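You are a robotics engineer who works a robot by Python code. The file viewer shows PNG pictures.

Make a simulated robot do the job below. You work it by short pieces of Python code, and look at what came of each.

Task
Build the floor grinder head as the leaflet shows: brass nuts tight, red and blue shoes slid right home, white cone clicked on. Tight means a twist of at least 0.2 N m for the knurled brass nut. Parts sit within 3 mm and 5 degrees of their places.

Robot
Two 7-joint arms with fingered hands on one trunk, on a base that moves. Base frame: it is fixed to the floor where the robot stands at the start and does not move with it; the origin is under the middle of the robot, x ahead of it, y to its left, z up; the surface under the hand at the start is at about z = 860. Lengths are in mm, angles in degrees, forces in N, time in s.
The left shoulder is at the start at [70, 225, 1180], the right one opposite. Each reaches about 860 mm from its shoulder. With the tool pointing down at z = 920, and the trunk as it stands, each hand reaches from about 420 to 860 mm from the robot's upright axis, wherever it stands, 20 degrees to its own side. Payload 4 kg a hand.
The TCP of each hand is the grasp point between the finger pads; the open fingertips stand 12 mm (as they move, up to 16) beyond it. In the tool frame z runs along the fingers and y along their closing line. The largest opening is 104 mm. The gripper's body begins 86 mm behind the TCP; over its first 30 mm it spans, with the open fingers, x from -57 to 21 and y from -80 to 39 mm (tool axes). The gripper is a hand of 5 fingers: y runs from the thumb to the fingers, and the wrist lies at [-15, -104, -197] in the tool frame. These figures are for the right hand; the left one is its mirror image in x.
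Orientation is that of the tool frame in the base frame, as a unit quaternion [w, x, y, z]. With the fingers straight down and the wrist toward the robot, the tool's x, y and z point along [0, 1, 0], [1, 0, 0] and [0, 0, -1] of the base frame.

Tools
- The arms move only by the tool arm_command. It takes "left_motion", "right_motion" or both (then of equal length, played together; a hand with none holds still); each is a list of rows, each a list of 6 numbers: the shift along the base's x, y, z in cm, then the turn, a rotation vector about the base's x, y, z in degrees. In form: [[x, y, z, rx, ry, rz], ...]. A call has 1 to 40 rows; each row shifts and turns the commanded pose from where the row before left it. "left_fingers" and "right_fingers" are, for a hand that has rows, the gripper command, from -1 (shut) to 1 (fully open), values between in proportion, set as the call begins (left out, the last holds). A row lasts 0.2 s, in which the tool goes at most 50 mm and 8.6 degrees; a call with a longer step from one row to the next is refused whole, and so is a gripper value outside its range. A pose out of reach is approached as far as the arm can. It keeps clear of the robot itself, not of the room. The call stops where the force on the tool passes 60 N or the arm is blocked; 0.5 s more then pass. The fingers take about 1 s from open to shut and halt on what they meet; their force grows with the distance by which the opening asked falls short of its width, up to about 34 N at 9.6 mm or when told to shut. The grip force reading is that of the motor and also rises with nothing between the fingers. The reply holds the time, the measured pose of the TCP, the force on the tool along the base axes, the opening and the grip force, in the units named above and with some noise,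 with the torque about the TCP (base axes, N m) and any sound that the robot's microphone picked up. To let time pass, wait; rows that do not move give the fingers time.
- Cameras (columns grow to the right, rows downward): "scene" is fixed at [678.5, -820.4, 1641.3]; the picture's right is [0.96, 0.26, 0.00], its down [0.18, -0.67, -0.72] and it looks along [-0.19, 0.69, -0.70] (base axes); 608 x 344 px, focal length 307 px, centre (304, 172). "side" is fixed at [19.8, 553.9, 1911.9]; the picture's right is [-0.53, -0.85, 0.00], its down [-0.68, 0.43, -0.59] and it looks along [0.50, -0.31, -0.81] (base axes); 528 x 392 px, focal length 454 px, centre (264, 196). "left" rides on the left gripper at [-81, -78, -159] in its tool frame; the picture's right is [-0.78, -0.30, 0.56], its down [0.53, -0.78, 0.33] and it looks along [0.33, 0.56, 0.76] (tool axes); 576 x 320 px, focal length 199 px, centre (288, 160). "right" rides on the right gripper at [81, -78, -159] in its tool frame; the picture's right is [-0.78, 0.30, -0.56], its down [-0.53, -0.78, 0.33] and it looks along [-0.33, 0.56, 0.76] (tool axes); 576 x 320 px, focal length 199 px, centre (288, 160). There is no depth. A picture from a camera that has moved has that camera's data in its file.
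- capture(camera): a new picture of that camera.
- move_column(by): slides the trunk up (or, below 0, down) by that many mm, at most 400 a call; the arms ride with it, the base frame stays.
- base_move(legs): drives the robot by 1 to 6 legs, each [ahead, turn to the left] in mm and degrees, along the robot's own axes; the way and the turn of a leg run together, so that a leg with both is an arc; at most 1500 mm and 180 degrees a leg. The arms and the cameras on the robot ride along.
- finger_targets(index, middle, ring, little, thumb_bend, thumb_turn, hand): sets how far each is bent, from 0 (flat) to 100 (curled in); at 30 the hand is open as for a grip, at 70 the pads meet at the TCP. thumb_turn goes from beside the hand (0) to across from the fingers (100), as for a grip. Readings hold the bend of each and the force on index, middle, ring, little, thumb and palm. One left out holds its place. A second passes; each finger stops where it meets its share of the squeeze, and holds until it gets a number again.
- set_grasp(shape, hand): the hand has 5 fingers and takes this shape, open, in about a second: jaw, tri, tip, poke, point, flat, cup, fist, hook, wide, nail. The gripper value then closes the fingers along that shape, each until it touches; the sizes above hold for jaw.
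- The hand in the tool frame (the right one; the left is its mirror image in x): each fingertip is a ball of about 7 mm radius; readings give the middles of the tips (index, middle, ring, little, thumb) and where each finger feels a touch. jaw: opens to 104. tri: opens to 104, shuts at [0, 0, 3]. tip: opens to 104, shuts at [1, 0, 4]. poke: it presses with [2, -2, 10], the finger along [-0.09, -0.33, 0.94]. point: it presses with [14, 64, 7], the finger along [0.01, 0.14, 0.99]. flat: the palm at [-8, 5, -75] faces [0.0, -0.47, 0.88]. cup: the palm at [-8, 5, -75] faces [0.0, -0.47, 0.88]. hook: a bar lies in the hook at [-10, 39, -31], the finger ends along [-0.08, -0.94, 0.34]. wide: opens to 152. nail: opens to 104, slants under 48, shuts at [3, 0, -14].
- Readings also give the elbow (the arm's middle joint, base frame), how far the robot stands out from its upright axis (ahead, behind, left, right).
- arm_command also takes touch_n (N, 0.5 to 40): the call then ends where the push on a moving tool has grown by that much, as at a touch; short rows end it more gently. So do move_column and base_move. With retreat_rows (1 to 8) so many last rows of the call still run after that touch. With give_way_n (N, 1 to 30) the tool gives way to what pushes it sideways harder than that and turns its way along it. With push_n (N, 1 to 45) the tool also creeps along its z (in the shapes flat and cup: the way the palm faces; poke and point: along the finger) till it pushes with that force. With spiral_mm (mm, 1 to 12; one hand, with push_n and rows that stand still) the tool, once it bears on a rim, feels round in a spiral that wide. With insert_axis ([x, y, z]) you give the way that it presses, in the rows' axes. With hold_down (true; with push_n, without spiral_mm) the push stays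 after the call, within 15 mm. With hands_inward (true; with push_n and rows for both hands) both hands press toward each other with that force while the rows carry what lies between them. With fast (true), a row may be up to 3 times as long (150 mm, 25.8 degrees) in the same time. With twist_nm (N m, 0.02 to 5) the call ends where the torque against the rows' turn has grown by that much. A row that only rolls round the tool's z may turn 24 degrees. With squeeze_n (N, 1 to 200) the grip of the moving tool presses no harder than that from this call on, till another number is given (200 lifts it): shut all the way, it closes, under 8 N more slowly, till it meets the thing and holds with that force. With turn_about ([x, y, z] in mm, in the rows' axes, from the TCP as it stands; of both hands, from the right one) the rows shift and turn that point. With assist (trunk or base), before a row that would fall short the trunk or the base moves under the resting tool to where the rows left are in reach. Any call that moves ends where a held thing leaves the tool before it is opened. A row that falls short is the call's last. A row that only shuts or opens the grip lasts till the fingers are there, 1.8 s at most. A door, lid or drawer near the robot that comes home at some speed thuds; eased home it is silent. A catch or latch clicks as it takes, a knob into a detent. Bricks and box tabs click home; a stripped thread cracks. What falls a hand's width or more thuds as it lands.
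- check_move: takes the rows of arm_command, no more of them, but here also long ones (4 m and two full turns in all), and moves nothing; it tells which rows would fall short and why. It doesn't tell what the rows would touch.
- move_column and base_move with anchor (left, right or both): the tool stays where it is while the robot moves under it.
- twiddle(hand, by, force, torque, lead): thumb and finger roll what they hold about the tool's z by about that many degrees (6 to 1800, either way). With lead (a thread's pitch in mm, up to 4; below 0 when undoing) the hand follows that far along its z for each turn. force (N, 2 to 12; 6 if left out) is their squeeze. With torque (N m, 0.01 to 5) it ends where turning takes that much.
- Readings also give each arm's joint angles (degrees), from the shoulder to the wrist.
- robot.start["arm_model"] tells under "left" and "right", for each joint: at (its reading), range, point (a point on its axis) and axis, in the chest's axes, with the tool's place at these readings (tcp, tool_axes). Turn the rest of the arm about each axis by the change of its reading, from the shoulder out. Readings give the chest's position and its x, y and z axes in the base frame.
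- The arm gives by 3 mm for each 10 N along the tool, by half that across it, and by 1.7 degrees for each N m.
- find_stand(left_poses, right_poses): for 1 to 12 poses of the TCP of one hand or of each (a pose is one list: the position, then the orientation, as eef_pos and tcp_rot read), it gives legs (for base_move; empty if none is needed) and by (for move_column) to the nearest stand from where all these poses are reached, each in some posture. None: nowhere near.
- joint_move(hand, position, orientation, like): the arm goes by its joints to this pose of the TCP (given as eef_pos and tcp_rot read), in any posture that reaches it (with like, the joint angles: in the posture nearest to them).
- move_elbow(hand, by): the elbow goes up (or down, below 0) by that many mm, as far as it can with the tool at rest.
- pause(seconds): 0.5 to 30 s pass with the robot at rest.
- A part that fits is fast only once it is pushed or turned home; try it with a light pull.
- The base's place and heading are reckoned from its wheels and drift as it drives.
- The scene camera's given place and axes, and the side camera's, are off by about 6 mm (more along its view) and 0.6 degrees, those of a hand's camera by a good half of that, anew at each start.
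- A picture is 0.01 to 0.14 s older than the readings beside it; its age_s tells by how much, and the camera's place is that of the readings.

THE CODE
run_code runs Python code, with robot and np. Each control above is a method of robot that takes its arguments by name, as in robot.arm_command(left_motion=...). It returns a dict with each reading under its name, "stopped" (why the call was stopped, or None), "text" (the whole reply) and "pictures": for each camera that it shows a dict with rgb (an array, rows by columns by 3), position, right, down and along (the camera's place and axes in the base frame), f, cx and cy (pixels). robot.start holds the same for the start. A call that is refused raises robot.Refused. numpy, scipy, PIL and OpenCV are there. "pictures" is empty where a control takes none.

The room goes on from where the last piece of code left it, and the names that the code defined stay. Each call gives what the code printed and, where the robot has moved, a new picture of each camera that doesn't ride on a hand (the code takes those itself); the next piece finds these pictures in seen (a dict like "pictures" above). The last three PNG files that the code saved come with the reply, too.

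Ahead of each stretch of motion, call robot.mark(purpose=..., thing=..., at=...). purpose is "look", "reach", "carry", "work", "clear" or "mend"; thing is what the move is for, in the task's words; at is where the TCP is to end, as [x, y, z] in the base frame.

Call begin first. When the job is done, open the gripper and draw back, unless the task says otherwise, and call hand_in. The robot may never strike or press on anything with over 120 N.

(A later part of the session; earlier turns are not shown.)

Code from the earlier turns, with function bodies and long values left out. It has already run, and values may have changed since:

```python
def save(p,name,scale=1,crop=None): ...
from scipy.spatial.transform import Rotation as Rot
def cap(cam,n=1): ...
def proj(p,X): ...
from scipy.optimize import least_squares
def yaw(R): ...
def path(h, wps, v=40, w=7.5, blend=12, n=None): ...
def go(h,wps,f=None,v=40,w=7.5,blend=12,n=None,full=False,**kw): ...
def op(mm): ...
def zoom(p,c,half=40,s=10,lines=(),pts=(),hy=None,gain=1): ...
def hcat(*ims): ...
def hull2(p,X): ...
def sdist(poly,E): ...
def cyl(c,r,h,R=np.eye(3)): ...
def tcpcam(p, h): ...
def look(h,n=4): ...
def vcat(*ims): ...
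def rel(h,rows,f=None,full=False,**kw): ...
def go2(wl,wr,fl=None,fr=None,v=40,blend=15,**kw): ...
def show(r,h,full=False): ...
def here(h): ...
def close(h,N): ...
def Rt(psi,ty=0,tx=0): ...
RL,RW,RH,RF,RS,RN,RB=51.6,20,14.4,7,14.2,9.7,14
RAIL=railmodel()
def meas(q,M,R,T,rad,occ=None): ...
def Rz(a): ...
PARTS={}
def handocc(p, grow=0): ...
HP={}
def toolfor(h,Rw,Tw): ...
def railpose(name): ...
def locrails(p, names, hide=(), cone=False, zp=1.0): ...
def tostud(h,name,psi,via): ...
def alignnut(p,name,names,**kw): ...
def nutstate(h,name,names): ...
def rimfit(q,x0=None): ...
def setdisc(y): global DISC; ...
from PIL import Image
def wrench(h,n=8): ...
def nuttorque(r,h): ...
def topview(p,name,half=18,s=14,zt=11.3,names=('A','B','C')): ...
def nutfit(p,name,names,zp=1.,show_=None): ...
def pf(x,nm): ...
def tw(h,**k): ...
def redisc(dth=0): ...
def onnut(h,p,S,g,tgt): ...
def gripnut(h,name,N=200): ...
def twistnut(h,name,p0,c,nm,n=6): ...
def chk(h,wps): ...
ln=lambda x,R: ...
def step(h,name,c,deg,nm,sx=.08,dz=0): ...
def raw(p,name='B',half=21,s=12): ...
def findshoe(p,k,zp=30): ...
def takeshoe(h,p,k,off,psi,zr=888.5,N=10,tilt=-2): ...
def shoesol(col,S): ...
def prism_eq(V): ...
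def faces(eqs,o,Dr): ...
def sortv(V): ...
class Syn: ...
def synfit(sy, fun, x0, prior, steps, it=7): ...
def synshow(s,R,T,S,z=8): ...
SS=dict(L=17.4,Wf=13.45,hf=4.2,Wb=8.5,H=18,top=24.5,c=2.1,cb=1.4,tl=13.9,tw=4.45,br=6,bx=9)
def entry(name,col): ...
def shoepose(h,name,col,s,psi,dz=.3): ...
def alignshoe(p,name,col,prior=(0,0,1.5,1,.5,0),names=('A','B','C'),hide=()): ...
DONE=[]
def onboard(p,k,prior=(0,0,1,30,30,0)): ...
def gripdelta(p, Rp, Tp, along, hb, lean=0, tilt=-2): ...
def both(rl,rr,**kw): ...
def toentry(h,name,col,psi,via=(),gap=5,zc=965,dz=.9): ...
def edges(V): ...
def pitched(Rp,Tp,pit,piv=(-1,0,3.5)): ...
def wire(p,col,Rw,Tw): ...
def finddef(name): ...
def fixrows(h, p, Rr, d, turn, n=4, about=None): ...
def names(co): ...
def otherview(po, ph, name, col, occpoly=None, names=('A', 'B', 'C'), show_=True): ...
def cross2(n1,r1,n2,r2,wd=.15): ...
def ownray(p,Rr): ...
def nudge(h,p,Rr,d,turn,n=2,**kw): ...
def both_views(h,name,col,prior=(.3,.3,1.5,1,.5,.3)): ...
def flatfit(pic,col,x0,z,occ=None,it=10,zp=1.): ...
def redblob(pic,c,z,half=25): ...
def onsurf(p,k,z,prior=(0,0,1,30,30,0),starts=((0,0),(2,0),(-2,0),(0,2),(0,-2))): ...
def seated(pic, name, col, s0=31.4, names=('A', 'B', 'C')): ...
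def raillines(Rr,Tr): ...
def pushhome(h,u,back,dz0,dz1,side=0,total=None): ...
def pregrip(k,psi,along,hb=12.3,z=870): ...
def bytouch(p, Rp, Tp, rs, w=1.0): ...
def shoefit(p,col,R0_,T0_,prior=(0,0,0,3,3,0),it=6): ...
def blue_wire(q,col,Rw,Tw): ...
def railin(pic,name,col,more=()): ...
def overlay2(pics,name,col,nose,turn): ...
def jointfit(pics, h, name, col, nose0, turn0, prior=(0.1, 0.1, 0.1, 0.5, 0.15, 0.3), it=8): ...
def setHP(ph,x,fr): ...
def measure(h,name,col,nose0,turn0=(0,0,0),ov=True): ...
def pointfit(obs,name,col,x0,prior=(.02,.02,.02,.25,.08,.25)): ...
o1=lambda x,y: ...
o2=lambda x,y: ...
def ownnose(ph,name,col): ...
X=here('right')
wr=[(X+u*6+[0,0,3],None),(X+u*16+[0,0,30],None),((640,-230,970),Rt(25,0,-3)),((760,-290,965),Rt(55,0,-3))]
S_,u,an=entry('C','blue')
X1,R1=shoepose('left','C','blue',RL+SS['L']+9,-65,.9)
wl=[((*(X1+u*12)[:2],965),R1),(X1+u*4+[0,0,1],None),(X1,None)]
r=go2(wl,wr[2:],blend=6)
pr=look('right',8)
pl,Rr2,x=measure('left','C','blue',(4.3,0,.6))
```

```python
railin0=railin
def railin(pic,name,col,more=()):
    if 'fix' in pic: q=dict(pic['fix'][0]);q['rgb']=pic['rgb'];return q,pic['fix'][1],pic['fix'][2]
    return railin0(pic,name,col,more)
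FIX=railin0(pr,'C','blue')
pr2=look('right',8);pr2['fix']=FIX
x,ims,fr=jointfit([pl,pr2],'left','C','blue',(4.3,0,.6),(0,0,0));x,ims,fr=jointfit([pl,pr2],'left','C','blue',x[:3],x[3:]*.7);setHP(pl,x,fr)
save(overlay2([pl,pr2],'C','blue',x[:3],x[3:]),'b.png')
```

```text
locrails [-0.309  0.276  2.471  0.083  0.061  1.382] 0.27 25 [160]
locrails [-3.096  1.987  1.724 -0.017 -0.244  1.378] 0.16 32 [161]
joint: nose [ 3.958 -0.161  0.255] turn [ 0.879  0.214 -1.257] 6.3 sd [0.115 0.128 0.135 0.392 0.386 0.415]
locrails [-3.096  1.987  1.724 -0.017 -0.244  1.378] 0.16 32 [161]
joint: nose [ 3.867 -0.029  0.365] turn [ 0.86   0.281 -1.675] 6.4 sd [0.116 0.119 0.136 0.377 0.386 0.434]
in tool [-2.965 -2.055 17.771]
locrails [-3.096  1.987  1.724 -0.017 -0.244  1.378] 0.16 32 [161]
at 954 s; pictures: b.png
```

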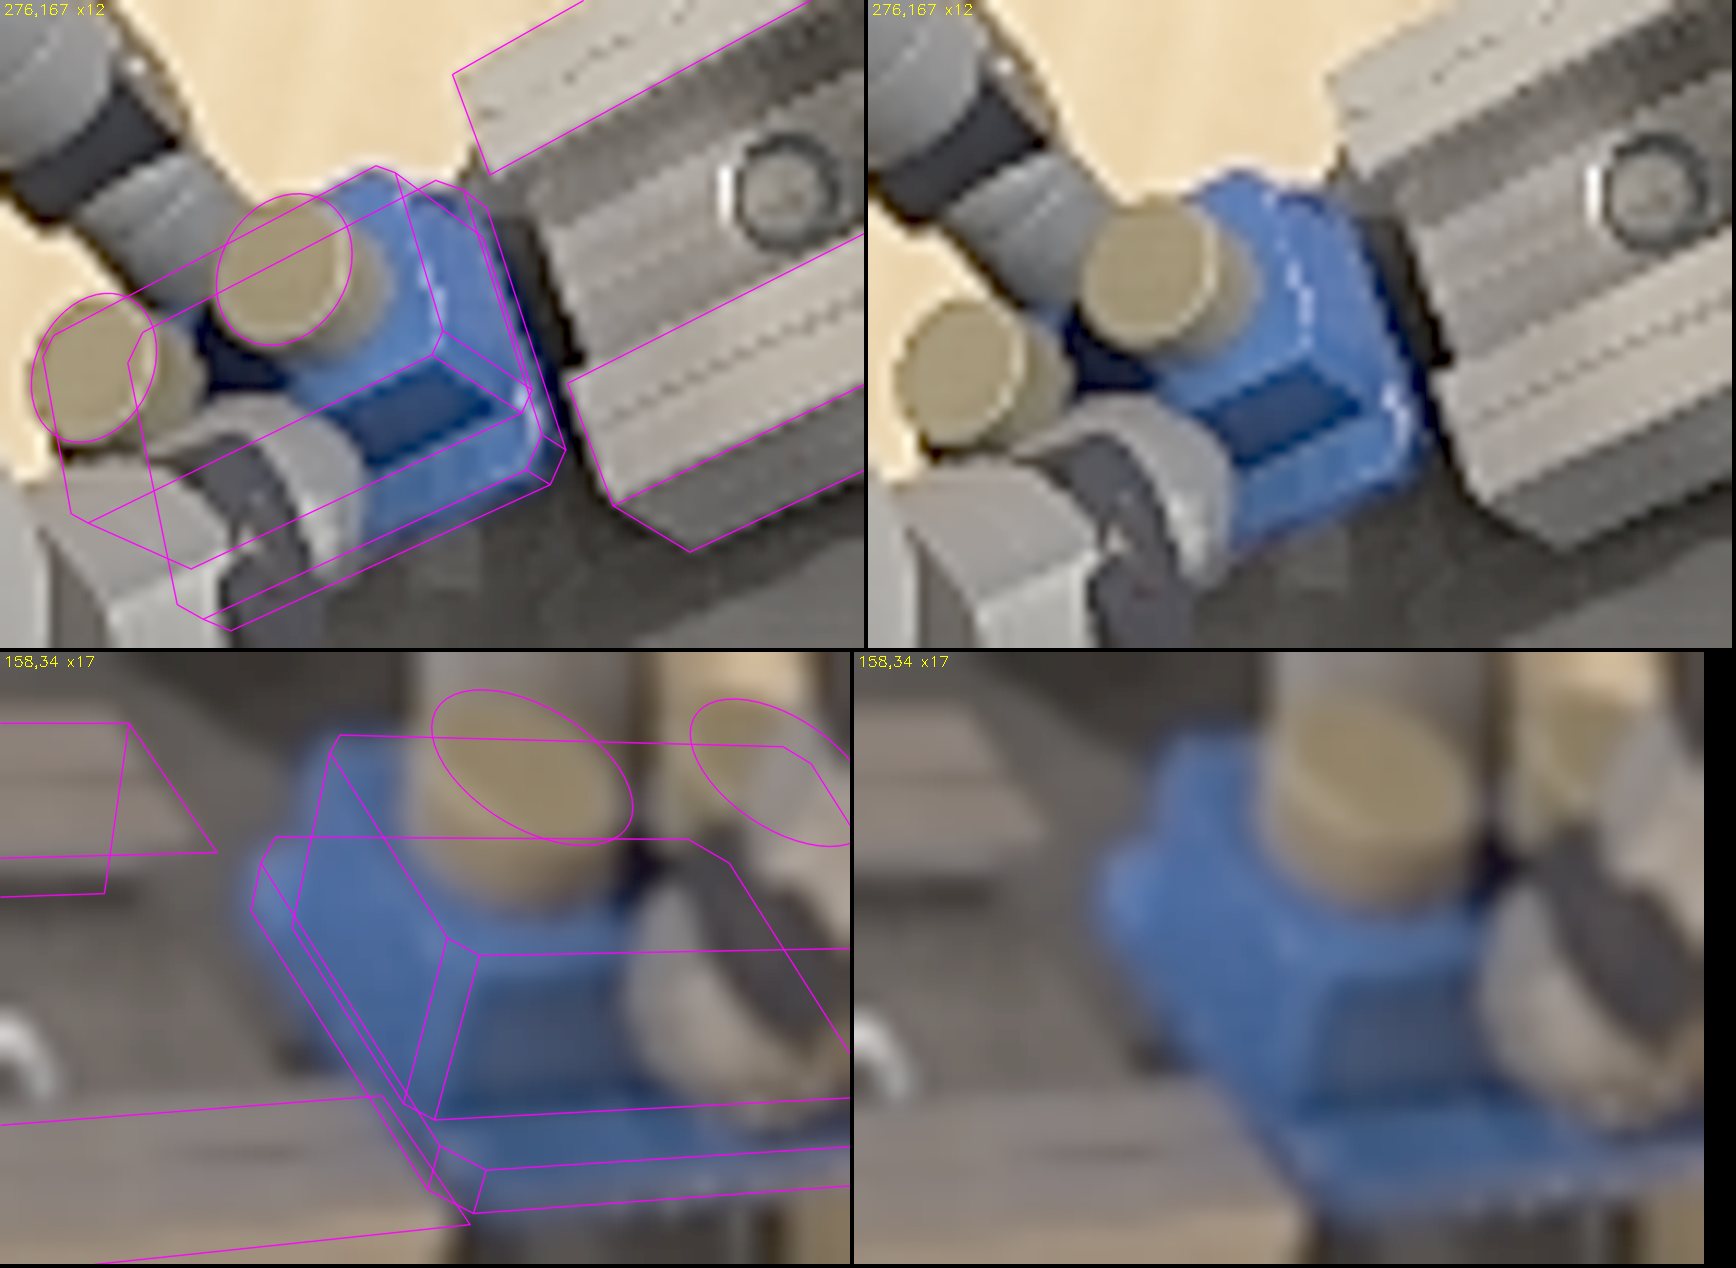

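```python
def refix(pic,FIX,more=()):
    q=dict(FIX[0]);q['rgb']=pic['rgb'];Rr,Tr=FIX[1:];ho=handocc(pic)
    hid=list(more)+[cyl([*Tr[:2],935],12.5,12)]+[np.vstack(shoesol(c_,SS))@Rz(entry(n,c_)[2]).T+entry(n,c_)[0]+entry(n,c_)[1]*31.5 for n,c_ in DONE]
    def occ(uv):
        m=ho(uv,True)
        for X in hid: m|=sdist(hull2(q,X),uv)<1.5
        return m
    v=(Tr-q['position'])/np.linalg.norm(Tr-q['position']);z=np.zeros(3)
    for rad in(3,2,1.5,1.2):
        i,u_,n_=meas(q,RAIL,Rr,Tr+z,rad,occ)
        z=least_squares(lambda z:np.r_[((proj(q,RAIL['E'][i,:3]@Rr.T+Tr+z)-u_)*n_).sum(1),4*z@v],z,loss='cauchy',f_scale=.5).x
    print('refix',z,len(i));pic['fix']=(q,Rr,Tr+z)
T,R=tcpcam(pl,'left');refix(pr2,FIX,[np.vstack(shoesol('blue',SS))@(R@HP['left'][0]).T+T+R@HP['left'][1]])
x,ims,fr=jointfit([pl,pr2],'left','C','blue',(4.5,0,0),(0,0,0));x,ims,fr=jointfit([pl,pr2],'left','C','blue',x[:3],x[3:]*.7);setHP(pl,x,fr)
save(overlay2([pl,pr2],'C','blue',x[:3],x[3:]),'b.png')
```

```text
refix [-1.116 -0.594  0.721] 159
locrails [-3.096  1.987  1.724 -0.017 -0.244  1.378] 0.16 32 [161]
joint: nose [ 4.493 -0.562 -0.237] turn [ 0.792 -0.212 -1.123] 6.2 sd [0.12  0.135 0.137 0.382 0.377 0.368]
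locrails [-3.096  1.987  1.724 -0.017 -0.244  1.378] 0.16 32 [161]
joint: nose [ 4.565 -0.544 -0.271] turn [ 0.815 -0.371 -1.188] 6.2 sd [0.113 0.131 0.137 0.404 0.383 0.395]
in tool [-2.258 -1.712 18.219]
locrails [-3.096  1.987  1.724 -0.017 -0.244  1.378] 0.16 32 [161]
at 954 s; pictures: b.png
```

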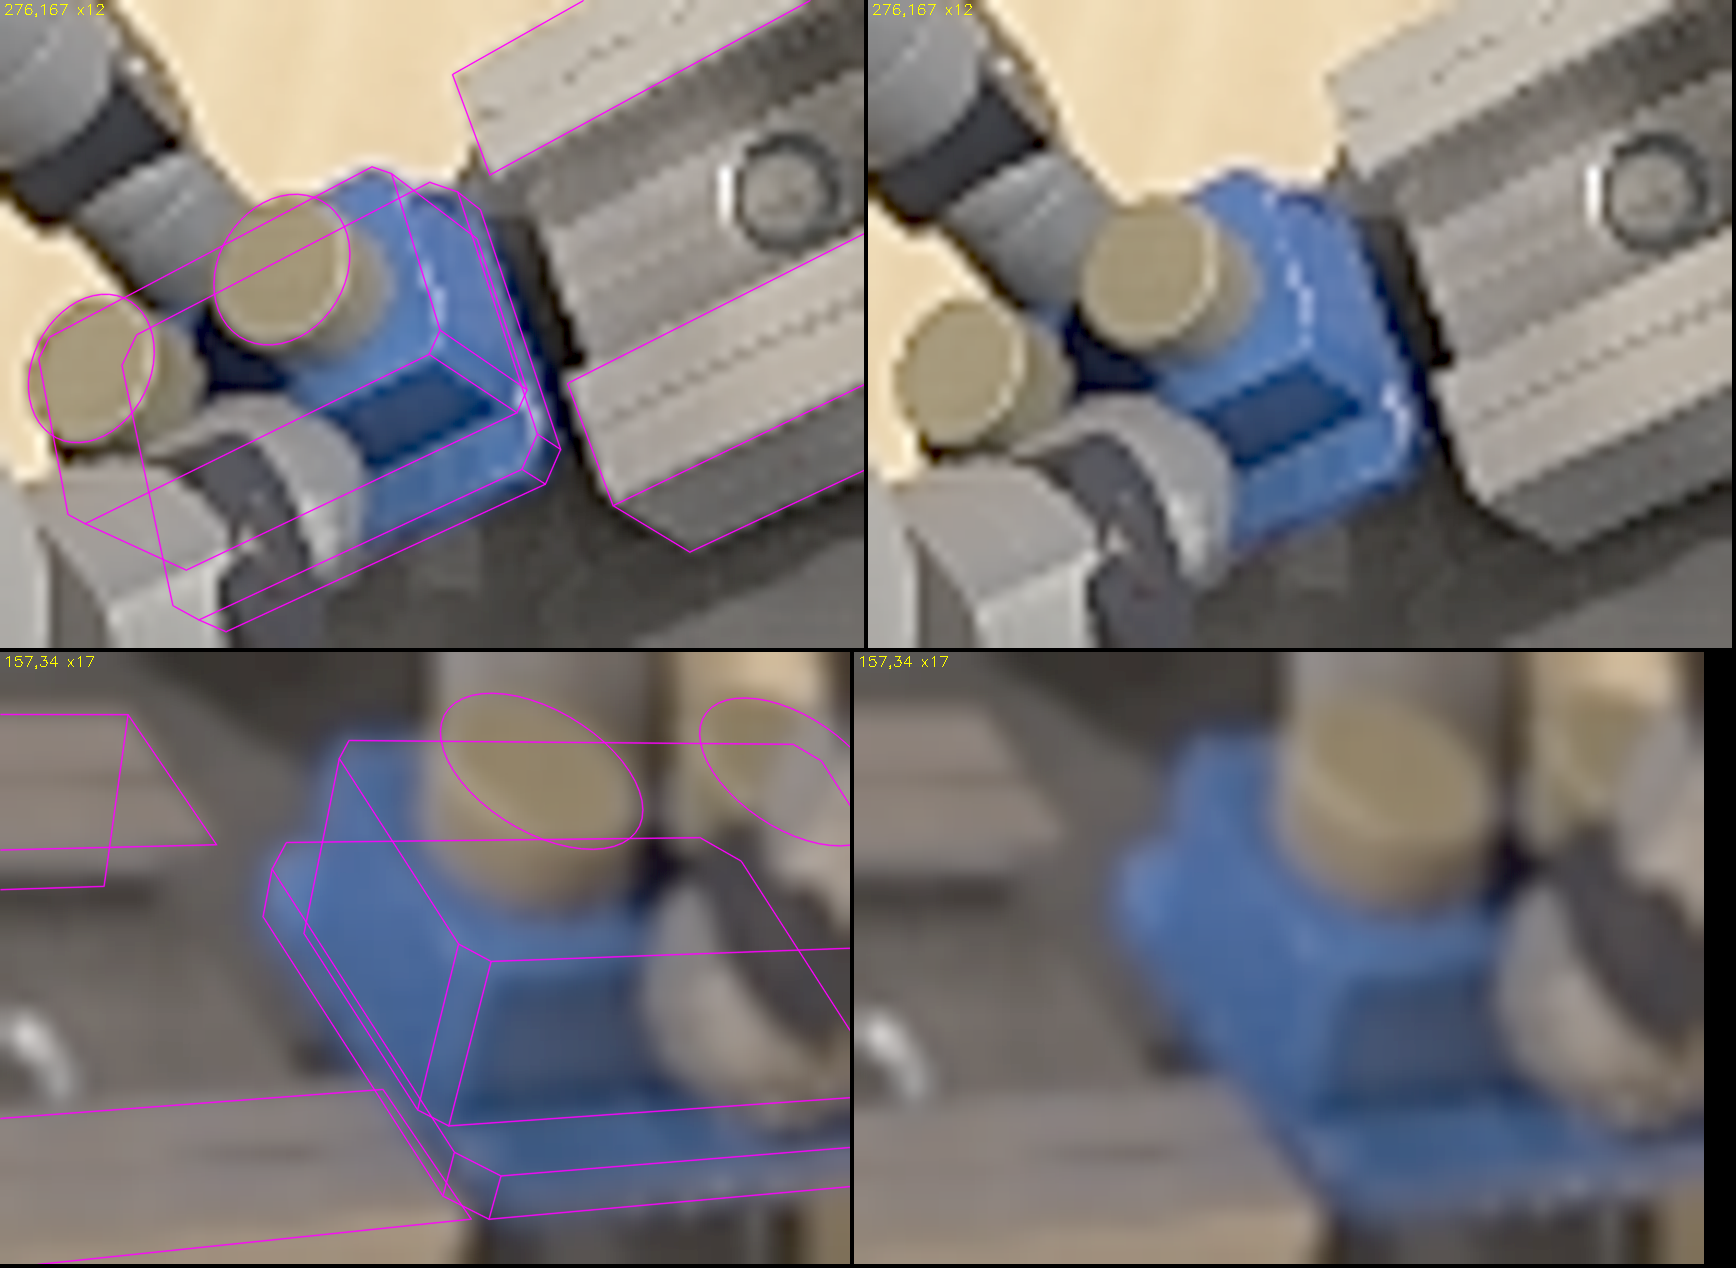

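```python
Rr2=fr[0];u=Rr2[:,0].copy();u[2]=0;u/=np.linalg.norm(u);sv=np.cross([0,0,1],u)
robot.mark(purpose='work',thing='blue shoe',at=[float(v) for v in here('left')-u*18]);Xa=here('left')
r=rel('left',[list(-u*1.2+sv*.6+[0,0,1.1])]+[list(-u*1.8)]*2+[list(-u*2.6)]*5,touch_n=4,full=True)
print('went',(here('left')-Xa)@-u,(here('left')-Xa)@sv)
pl=look('left',6);pr=look('right',6)
save(vcat(zoom(pl,(315,190),60,7,hy=45,gain=1.2),zoom(pr,(170,55),50,8,hy=30,gain=1.4)),'c.png')
```

```text
t 955.7 left pos [686.7, -96.9, 936.2] yaw -61.8 zax [ 0.02  -0.104] F [0.2, -0.5, -1.2] T [0.05, -0.01, -0.02] w 9.1 gf 8.0 | stop: 
    ['left_touch: [[-1.0, 8.3, 4.3], -, -, -, [-0.6, -7.9, 1.6]]']
    tips [[-0.8, 10.1, 3.7], [8.6, -2.6, -58.6], [25.0, -3.5, -65.7], [36.2, -6.5, -71.0], [-0.6, -11.3, 0.8]] ff [7.0, 0.1, 0.0, 0.0, 7.0, 0.0] 
    q [76.6, 15.8, -81.2, 82.9, 75.0, -50.5, 4.9] elbow [500.9, 297.9, 1108.3]
went 18.515528006087294 -1.3633227176107894
at 956 s; pictures: scene, side, c.png
```

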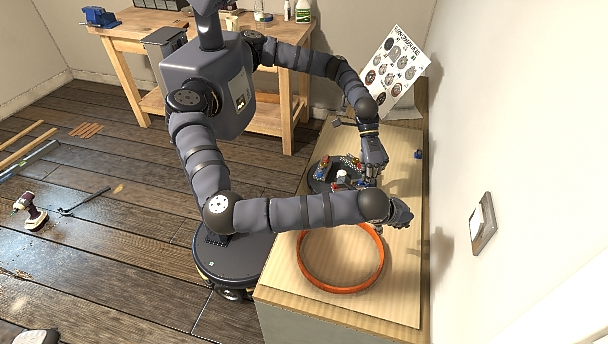

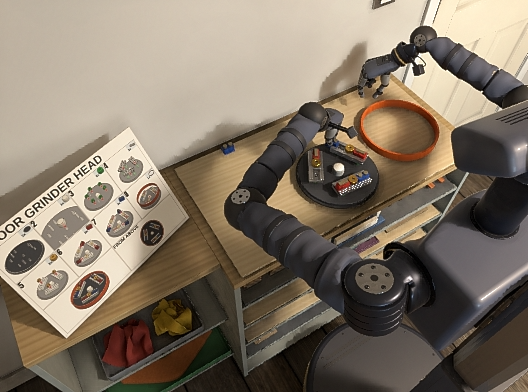

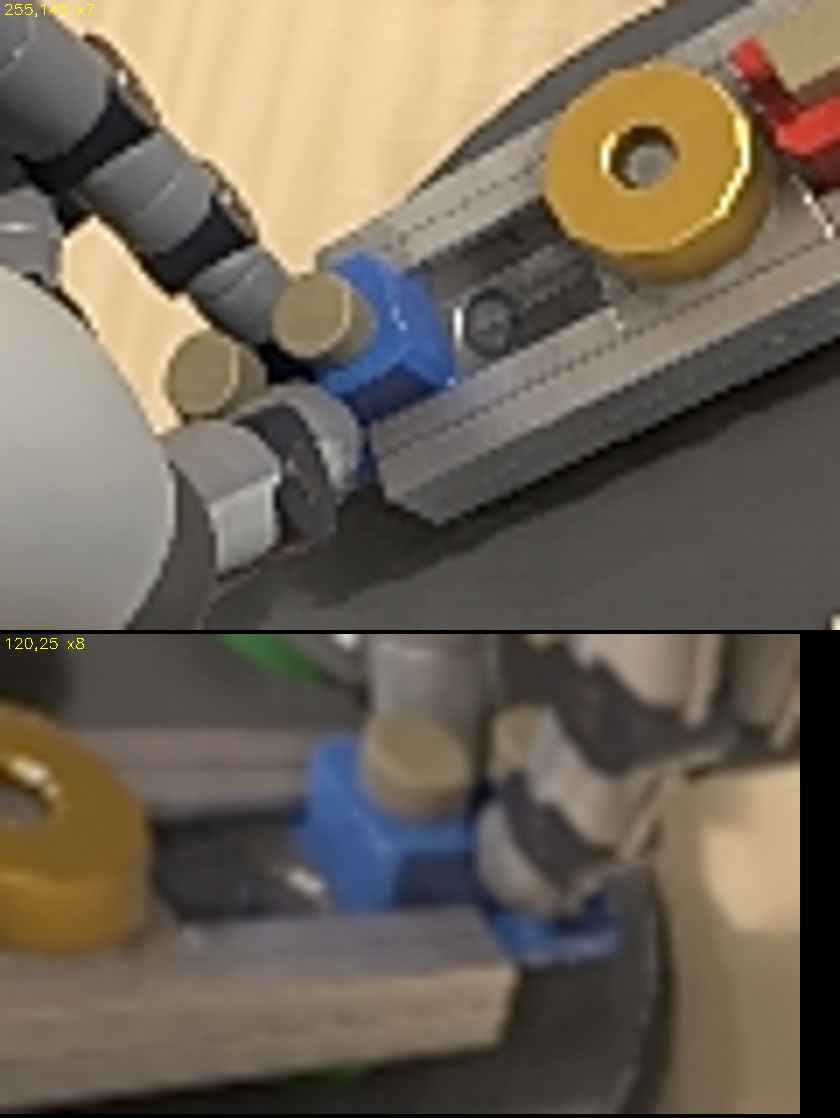

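```python
robot.mark(purpose='work',thing='blue shoe',at=[float(v) for v in here('left')-u*2])
Xa=pushhome('left',u,25.5,-4,0,side=.8)
pl=look('left',4);a=zoom(pl,(320,190),60,6,hy=45,gain=1.2)
r=rel('left',[list(-u*3.2+[0,0,.3])]*4+[list(-u*2.8+[0,0,1.3])]*3+[list(-u*1.7)]*10,touch_n=7,full=True)
print('went',(here('left')-Xa)@-u)
pr=look('right',6);pl=look('left',6)
save(vcat(hcat(a,zoom(pl,(325,185),60,6,hy=45,gain=1.2)),zoom(pr,(155,55),50,8,hy=30,gain=1.4)),'c.png')
save(hcat(*seated(pl,'C','blue')),'a.png')
```

```text
t 957.4 left pos [688.4, -96.3, 937.6] yaw -61.7 zax [ 0.02  -0.104] F [0.1, 0.8, 0.9] T [-0.03, -0.01, -0.01] w 24.3 gf 0.0 | stop: 
t 958.4 left pos [709.4, -83.5, 932.2] yaw -61.7 zax [ 0.019 -0.107] F [0.1, 0.2, -0.3] T [0.01, 0.02, -0.04] w 24.3 gf 0.1 | stop: 
t 959.7 left pos [708.9, -83.7, 932.3] yaw -61.7 zax [ 0.02  -0.104] F [-1.9, -0.2, -0.5] T [0.0, 0.03, -0.02] w 0.1 gf 8.2 | stop: 
    ['left_mean force: [0.08, 0.15, 0.05]']
    tips [[-2.3, 4.5, 3.6], [8.6, -3.9, -48.4], [25.1, -6.6, -56.5], [37.2, -8.0, -61.4], [0.1, -7.3, 3.4]] ff [0.1, 0.0, 0.0, 0.1, 0.1, 0.0] 
    q [76.2, 15.7, -80.9, 77.9, 78.6, -49.5, -1.3] elbow [500.9, 297.8, 1108.5]
t 963.1 left pos [684.8, -95.9, 938.5] yaw -61.4 zax [ 0.026 -0.101] F [2.3, 1.7, -0.1] T [0.01, 0.02, -0.01] w 0.1 gf 8.2 | stop: stopped in row 14 (left hand): the force on the tool changed by as much as was asked; the commanded pose now l
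    tips [[-1.7, 3.3, 3.6], [9.2, -1.4, -58.6], [25.7, -5.1, -65.6], [36.5, -5.1, -71.1], [0.8, -5.5, 2.4]] ff [0.0, 0.0, 0.0, 0.0, 0.0, 0.0] 
    q [76.5, 16.0, -81.6, 83.7, 73.8, -50.4, 6.3] elbow [500.5, 298.1, 1112.4]
went 27.548486839048913
locrails [-3.258  1.926  0.193 -0.567 -0.68   1.424] 0.2 35 [46, 39, 78]
C blue centre from stud [31.753  0.156  0.568] 6.7
at 963 s; pictures: scene, side, c.png, a.png
```

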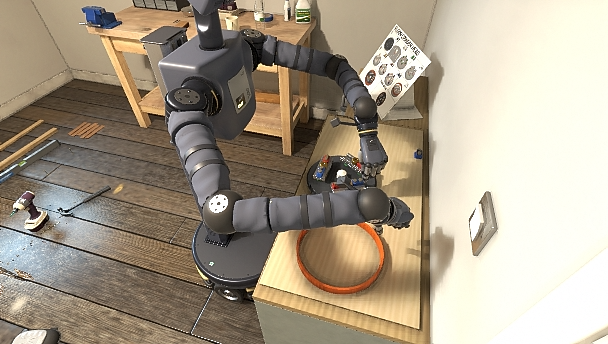

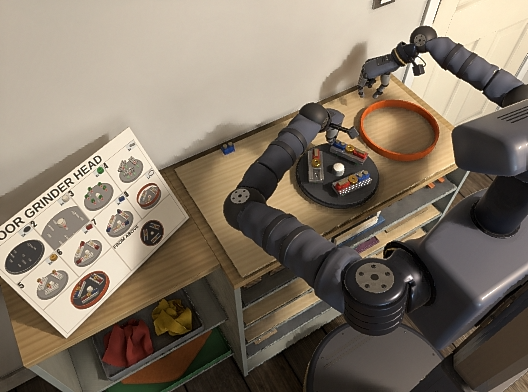

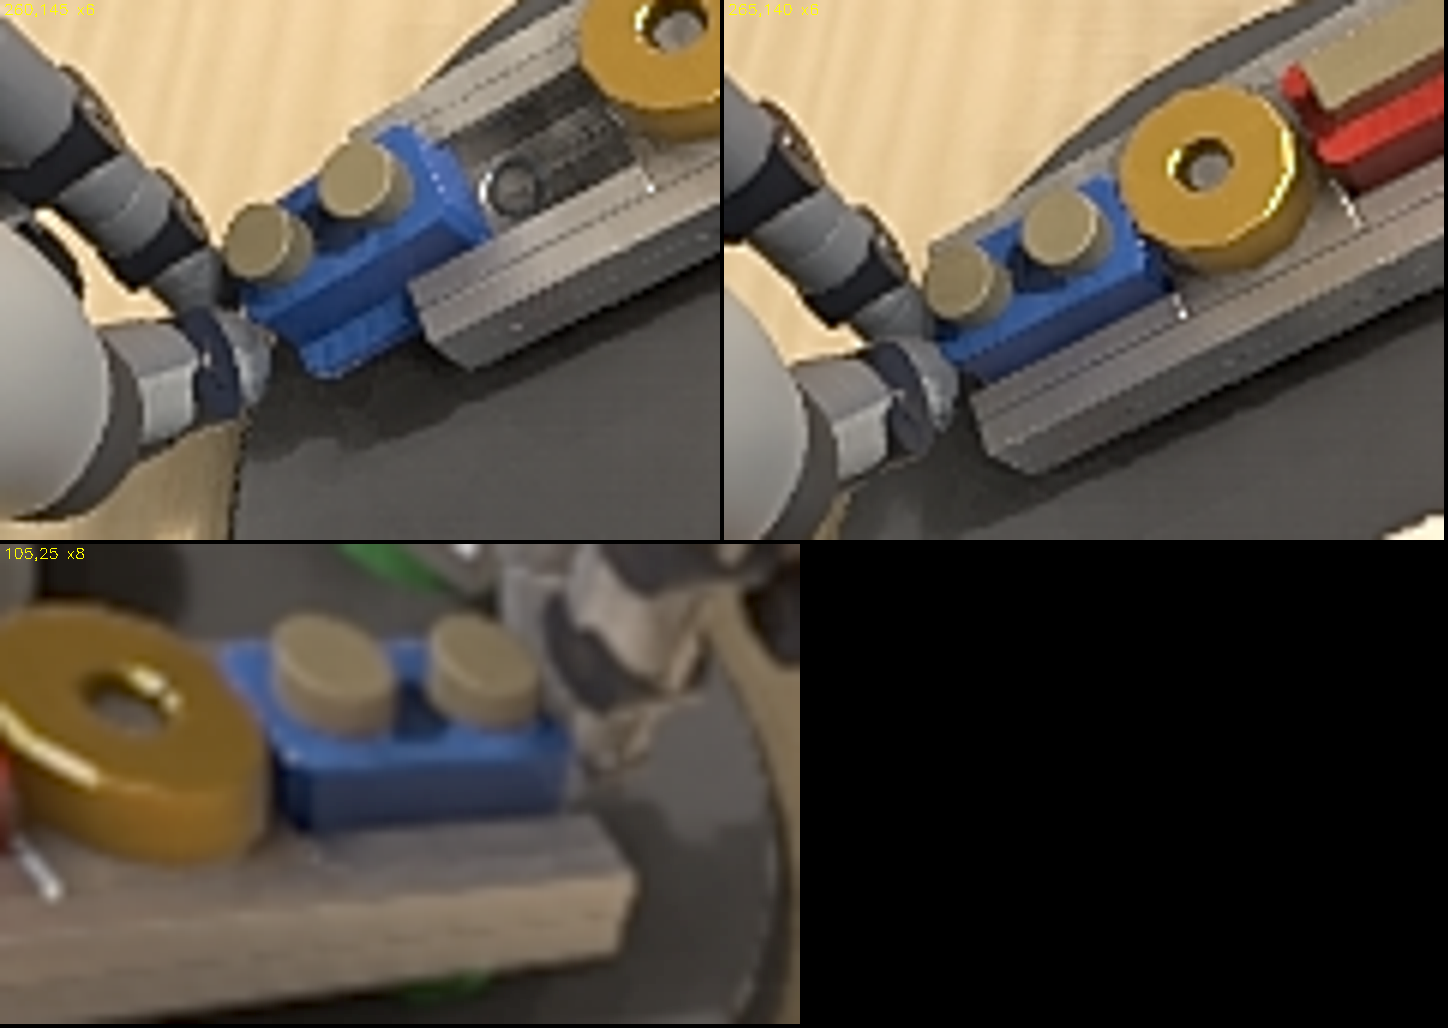

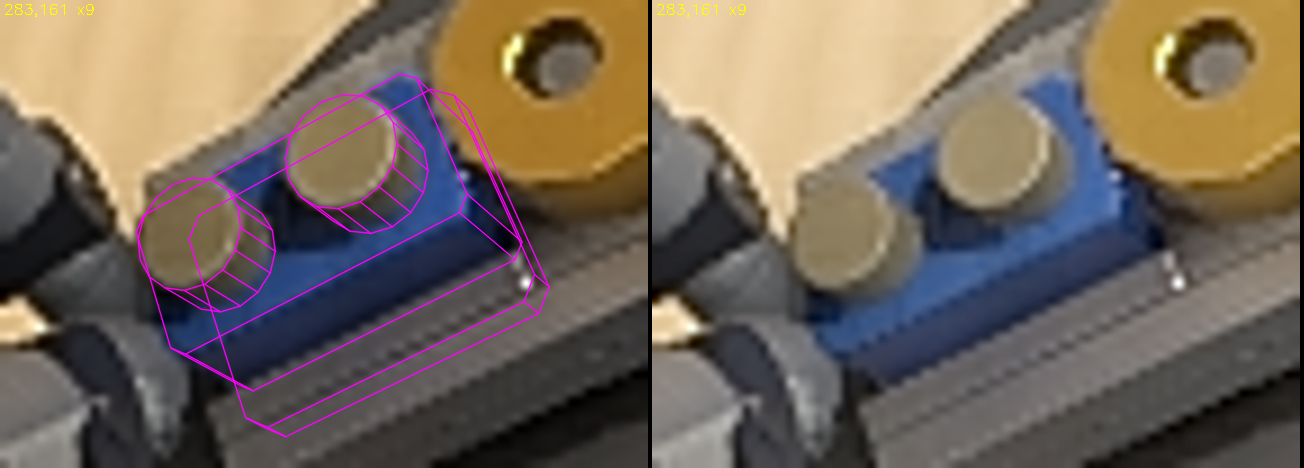

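```python
DONE.append(('C','blue'));PARTS['blue2']=np.array([864.3,154.,88.3])
def lengthgrip(Rw,Tw,psi0,hb=12.3,lean=28,tilt=-1.3):
    a=np.degrees(np.arctan2(Rw[1,0],Rw[0,0]));psi=a+180*round((psi0-a)/180);Rg=Rt(psi,lean,0)@Rot.from_rotvec([np.radians(tilt),0,0]).as_matrix()
    return Tw+[0,0,hb]-Rg@[-.5,-.7,3.5],Rg
G2,Rg2=lengthgrip(Rz(88.3),np.array([864.3,154.,870]),-90);print(G2,Rg2)
X=here('left');wl=[(X+u*6+[0,0,3],None),(X+u*16+[0,0,32],None),((800,90,965),Rt(-88,22,-2)),(G2+[-10,0,50],Rg2),(G2+[-2,0,28],None)];chk('left',wl)
Hs=(Rg2.T@Rz(88.3),Rg2.T@(np.array([864.3,154.,870])-G2));HPs=HP['left'];HP['left']=Hs
S_,uB,an=entry('B','blue');XB,RB_=toolfor('left',Rz(an),S_+uB*(RL+SS['L']+25));print(XB,RB_,uB)
wtest=wl+[(G2,None),(G2+[-15,0,60],None),((*XB[:2],975),RB_),(XB,None),(XB-uB*42,None)]
rows,_=path('left',wtest,v=80,w=14);print(len(rows),robot.check_move(left_motion=rows)['text'][:500]);HP['left']=HPs
```

```text
[863.073 153.416 885.638] [[ 0.883 -0.04   0.468]
 [-0.026 -0.999 -0.037]
 [ 0.469  0.02  -0.883]]
every row is in reach
left fingertips at the last pose, as now bent (base frame): [[861.0, 150.0, 909.0], [842.0, 157.0, 969.0], [853.0, 159.0, 983.0], [861.0, 159.0, 993.0], [863.0, 158.0, 911.0]]
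[568.18   41.116 931.638] [[ 0.503  0.816  0.286]
 [ 0.726 -0.578  0.373]
 [ 0.469  0.02  -0.883]] [-0.822  0.569  0.   ]
12 every row is in reach
left fingertips at the last pose, as now bent (base frame): [[605.0, 15.0, 927.0], [589.0, 2.0, 987.0], [592.0, 13.0, 1001.0], [597.0, 20.0, 1011.0], [599.0, 22.0, 929.0]]
at 963 s; pictures: scene, side
```

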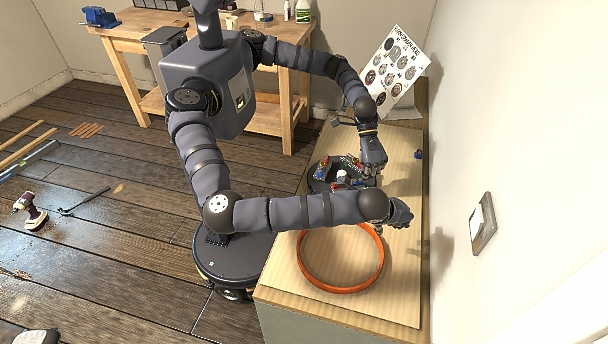

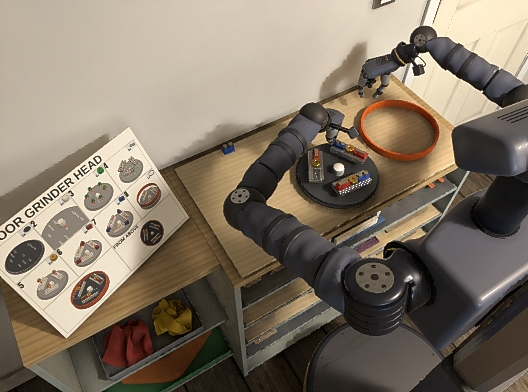

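```python
robot.mark(purpose='clear',thing='blue shoe',at=[float(v) for v in wl[1][0]])
go('left',wl[:2],blend=4,f=op(24))
robot.mark(purpose='reach',thing='blue shoe',at=[float(v) for v in G2])
go('left',wl[2:],f=op(48),blend=8,full=True,touch_n=None) if False else go('left',wl[2:],f=op(48),blend=8,full=True)
def lengthdelta(p,Rp,Tp):
    T,R=tcpcam(p,p['h']);G_,Rg_=lengthgrip(R@Rp,T+R@Tp,-90);return G_-T,Rg_
pl=look('left',6);Rp,Tp,s=onsurf(pl,'blue2',870);d,Rg2=lengthdelta(pl,Rp,Tp);print(d)
save(vcat(hcat(synshow(s,Rp,Tp,SS,6),zoom(pl,(305,195),60,5,hy=45)),np.array(Image.fromarray(pl['rgb']).resize((1152,640)))),'a.png')
```

```text
t 963.8 left pos [696.4, -91.1, 970.4] yaw -61.6 zax [ 0.024 -0.103] F [0.6, -0.4, 0.0] T [-0.02, -0.01, 0.01] w 15.2 gf 0.1 | stop: 
t 966.4 left pos [859.9, 152.3, 915.0] yaw -92.4 zax [ 0.462 -0.038] F [-0.2, 1.0, 0.5] T [0.02, -0.01, 0.02] w 46.3 gf 0.0 | stop: 
    tips [[0.7, 31.4, 3.4], [9.5, -3.3, -47.9], [24.5, -7.9, -55.3], [36.3, -8.2, -61.8], [-0.1, -32.2, 3.6]] ff [0.0, 0.0, 0.0, 0.0, 0.0, 0.1] 
    q [72.8, 23.2, -65.9, 44.1, 102.6, -58.9, -94.4] elbow [486.2, 340.3, 1100.8]
blue2 in tool [-16.591  -4.356  39.891] world [864.937 156.327  88.686] 871.51 [ 2.341 -0.565  1.509 -0.013 -0.013  0.384] 6.3 [0.128 0.198 0.194] camdelta [-1.071 -0.774  0.745]
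[  2.743   2.661 -27.481]
at 966 s; pictures: scene, side, a.png
```

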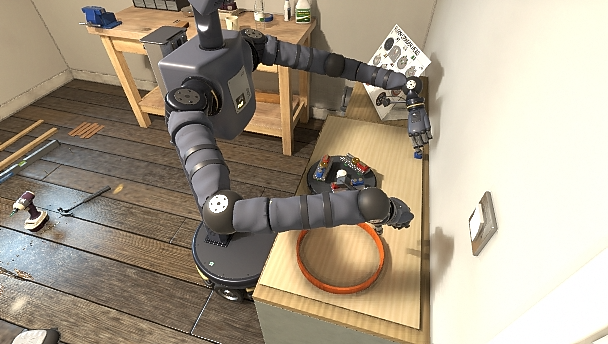

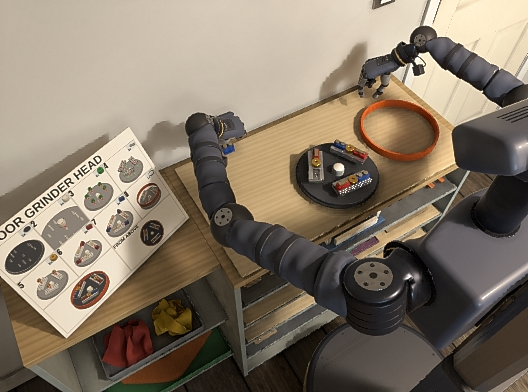

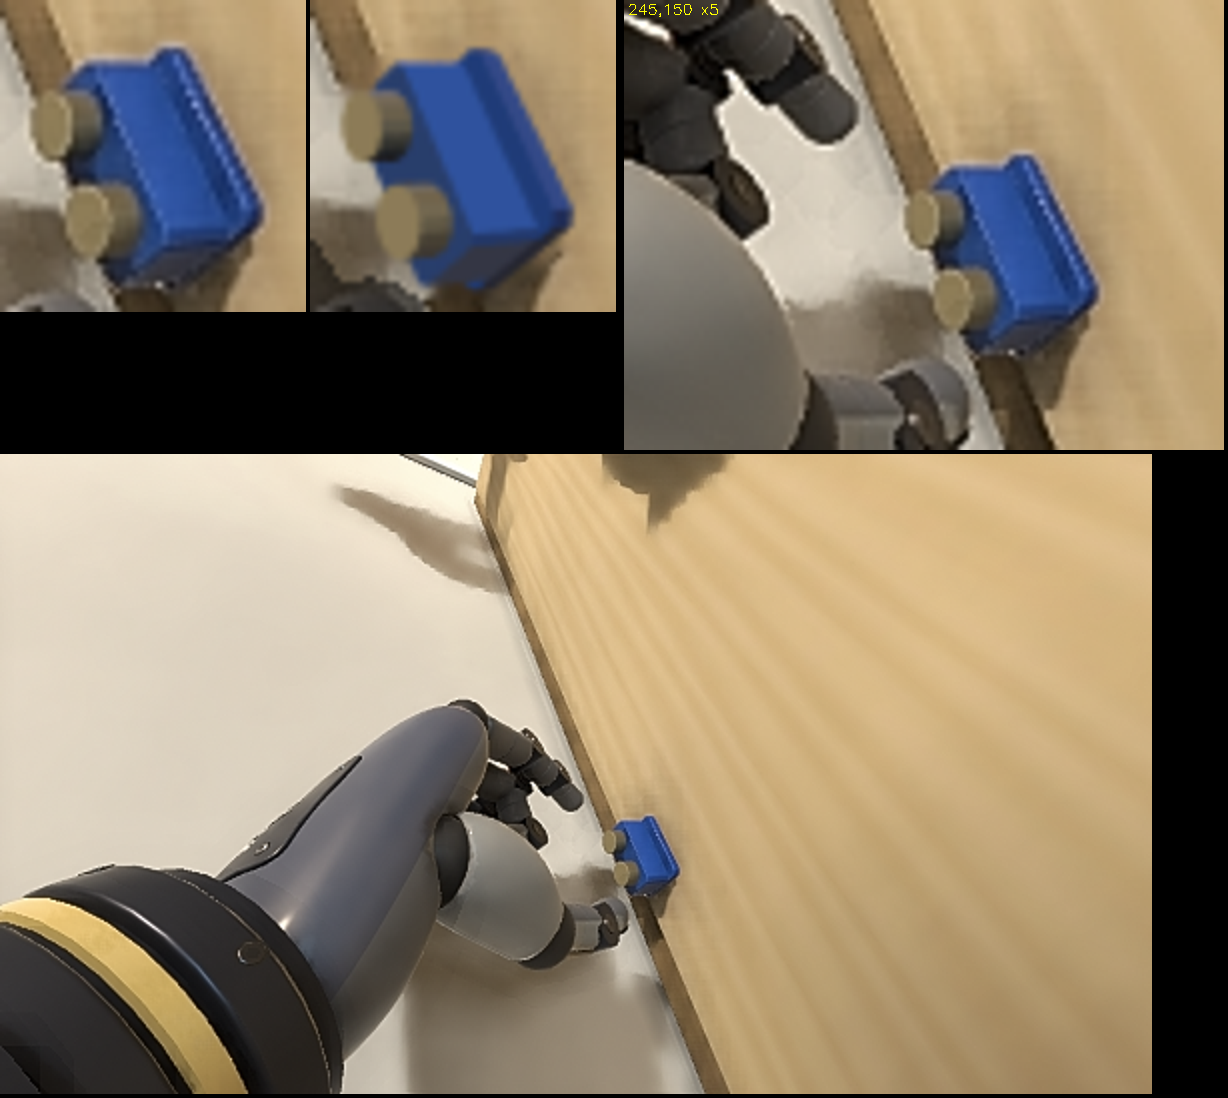

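```python
X=here('left');d=d+[.4,-.2,-.5]
go('left',[(X+d*[.8,1,.3],Rg2),(X+d,None)],touch_n=5,blend=4,n=5,full=True)
pl=look('left',6);Rp,Tp,s=onsurf(pl,'blue2',870,starts=((0,0),));d,Rg2=lengthdelta(pl,Rp,Tp);print(d,yaw(Rg2))
sc=cap('scene',6)
save(hcat(synshow(s,Rp,Tp,SS,6),zoom(pl,(295,198),45,7,hy=40),zoom(sc,(864,154,885),16,14)),'a.png')
```

```text
t 968.0 left pos [865.4, 154.8, 885.2] yaw -92.3 zax [ 0.462 -0.037] F [-0.1, 0.1, 0.0] T [-0.01, -0.04, -0.02] w 46.3 gf 0.1 | stop: 
    tips [[0.7, 31.4, 3.4], [9.5, -3.3, -47.9], [24.5, -7.9, -55.3], [36.3, -8.2, -61.8], [-0.1, -32.2, 3.6]] ff [0.0, 0.0, 0.0, 0.0, 0.0, 0.0] 
    q [70.9, 20.5, -64.5, 38.2, 102.9, -58.3, -99.4] elbow [484.6, 325.7, 1088.7]
blue2 in tool [-8.023 -1.27  13.512] world [863.559 156.022  88.429] 869.04 [-0.338  1.373 -0.956 -0.001 -0.005 -0.261] 6.4 [0.14  0.219 0.185] camdelta [ 1.02  -0.228  0.887]
[-2.047  0.407 -0.074] -92.18181435348832
at 968 s; pictures: scene, side, a.png
```

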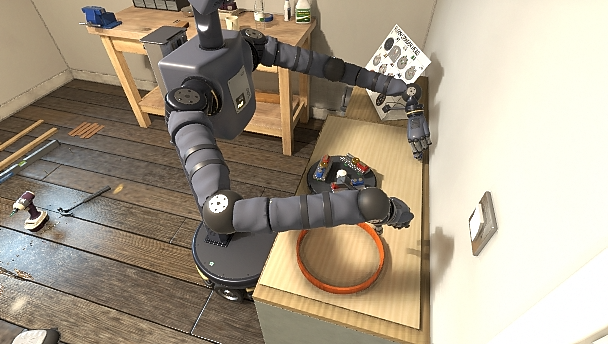

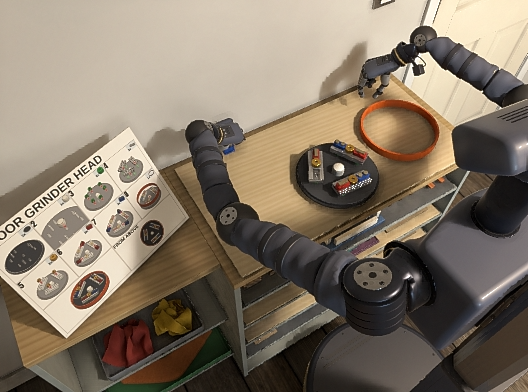

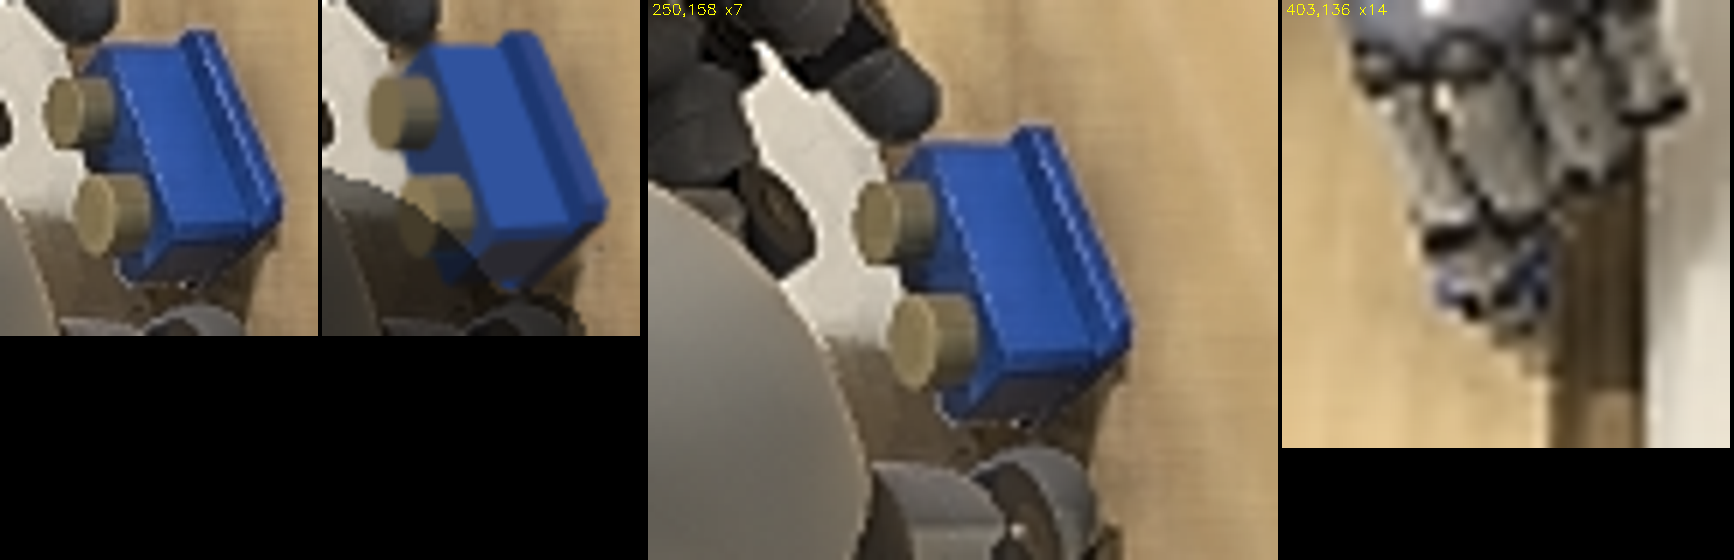

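```python
X=here('left');go('left',[(X+[-1.7,.3,0],Rg2)],n=1)
r=close('left',9)
pl=look('left',6);Rp,Tp,s=onsurf(pl,'blue2',870,prior=(0,0,1,5,5,0),starts=((0,0),));HP['left']=(Rp,Tp)
print('pads in shoe frame',[Rp.T@(np.array(r['left_touch'][i])-Tp) for i in(0,4)])
save(hcat(synshow(s,Rp,Tp,SS,6),zoom(pl,(295,198),45,7,hy=40)),'a.png')
S_,u,an=entry('B','blue');XB,RB_=toolfor('left',Rz(an+1),S_+u*(RL+SS['L']+22)+[0,0,.8]);print(XB)
X=here('left');wl=[(X+[-6,0,35],None),((800,140,950),None),((*(XB+u*8)[:2],962),RB_),(XB+u*4+[0,0,1],None),(XB,None)];chk('left',wl)
wr=[((745,-120,985),Rt(92,0,-3))];chk('right',wr)
```

```text
t 968.6 left pos [863.3, 155.6, 884.7] yaw -92.3 zax [ 0.462 -0.037] F [0.1, -0.3, 0.4] T [0.0, -0.01, 0.0] w 46.3 gf 0.1 | stop: 
t 970.1 left pos [863.5, 155.4, 884.3] yaw -92.3 zax [ 0.462 -0.037] F [1.2, 0.0, -0.3] T [-0.01, -0.02, 0.01] w 33.1 gf 9.0 | stop: 
    ['left_mean force: [-0.15, -0.17, -0.13]', 'left_touch: [[-0.9, 19.3, 2.7], -, -, -, [0.3, -17.1, 3.3]]']
    tips [[-0.9, 22.9, 3.6], [8.4, -3.2, -53.2], [24.2, -6.8, -60.1], [34.4, -8.5, -65.9], [0.5, -22.7, 2.6]] ff [8.0, 0.0, 0.0, 0.1, 8.2, 0.1] 
    q [70.6, 21.1, -64.6, 39.5, 102.7, -58.0, -98.8] elbow [484.3, 328.8, 1088.1]
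blue2 in tool [-6.366 -0.221 13.137] world [862.643 155.497  89.385] 870.11 [-0.551  0.903  0.112  0.255 -0.425  0.953] 6.3 [0.144 0.234 0.175] camdelta [ 1.299 -0.197 -0.811]
pads in shoe frame [array([-19.172,   0.616,  12.327]), array([17.158, -1.805, 11.332])]
[570.374  40.447 931.39 ]
every row is in reach
left fingertips at the last pose, as now bent (base frame): [[589.0, 27.0, 929.0], [556.0, 29.0, 983.0], [559.0, 40.0, 996.0], [561.0, 46.0, 1006.0], [552.0, 54.0, 929.0]]
every row is in reach
right fingertips at the last pose, as now bent (base frame): [[744.0, -102.0, 983.0], [753.0, -126.0, 1034.0], [770.0, -130.0, 1042.0], [781.0, -131.0, 1048.0], [746.0, -141.0, 982.0]]
at 970 s; pictures: scene, side, a.png
```

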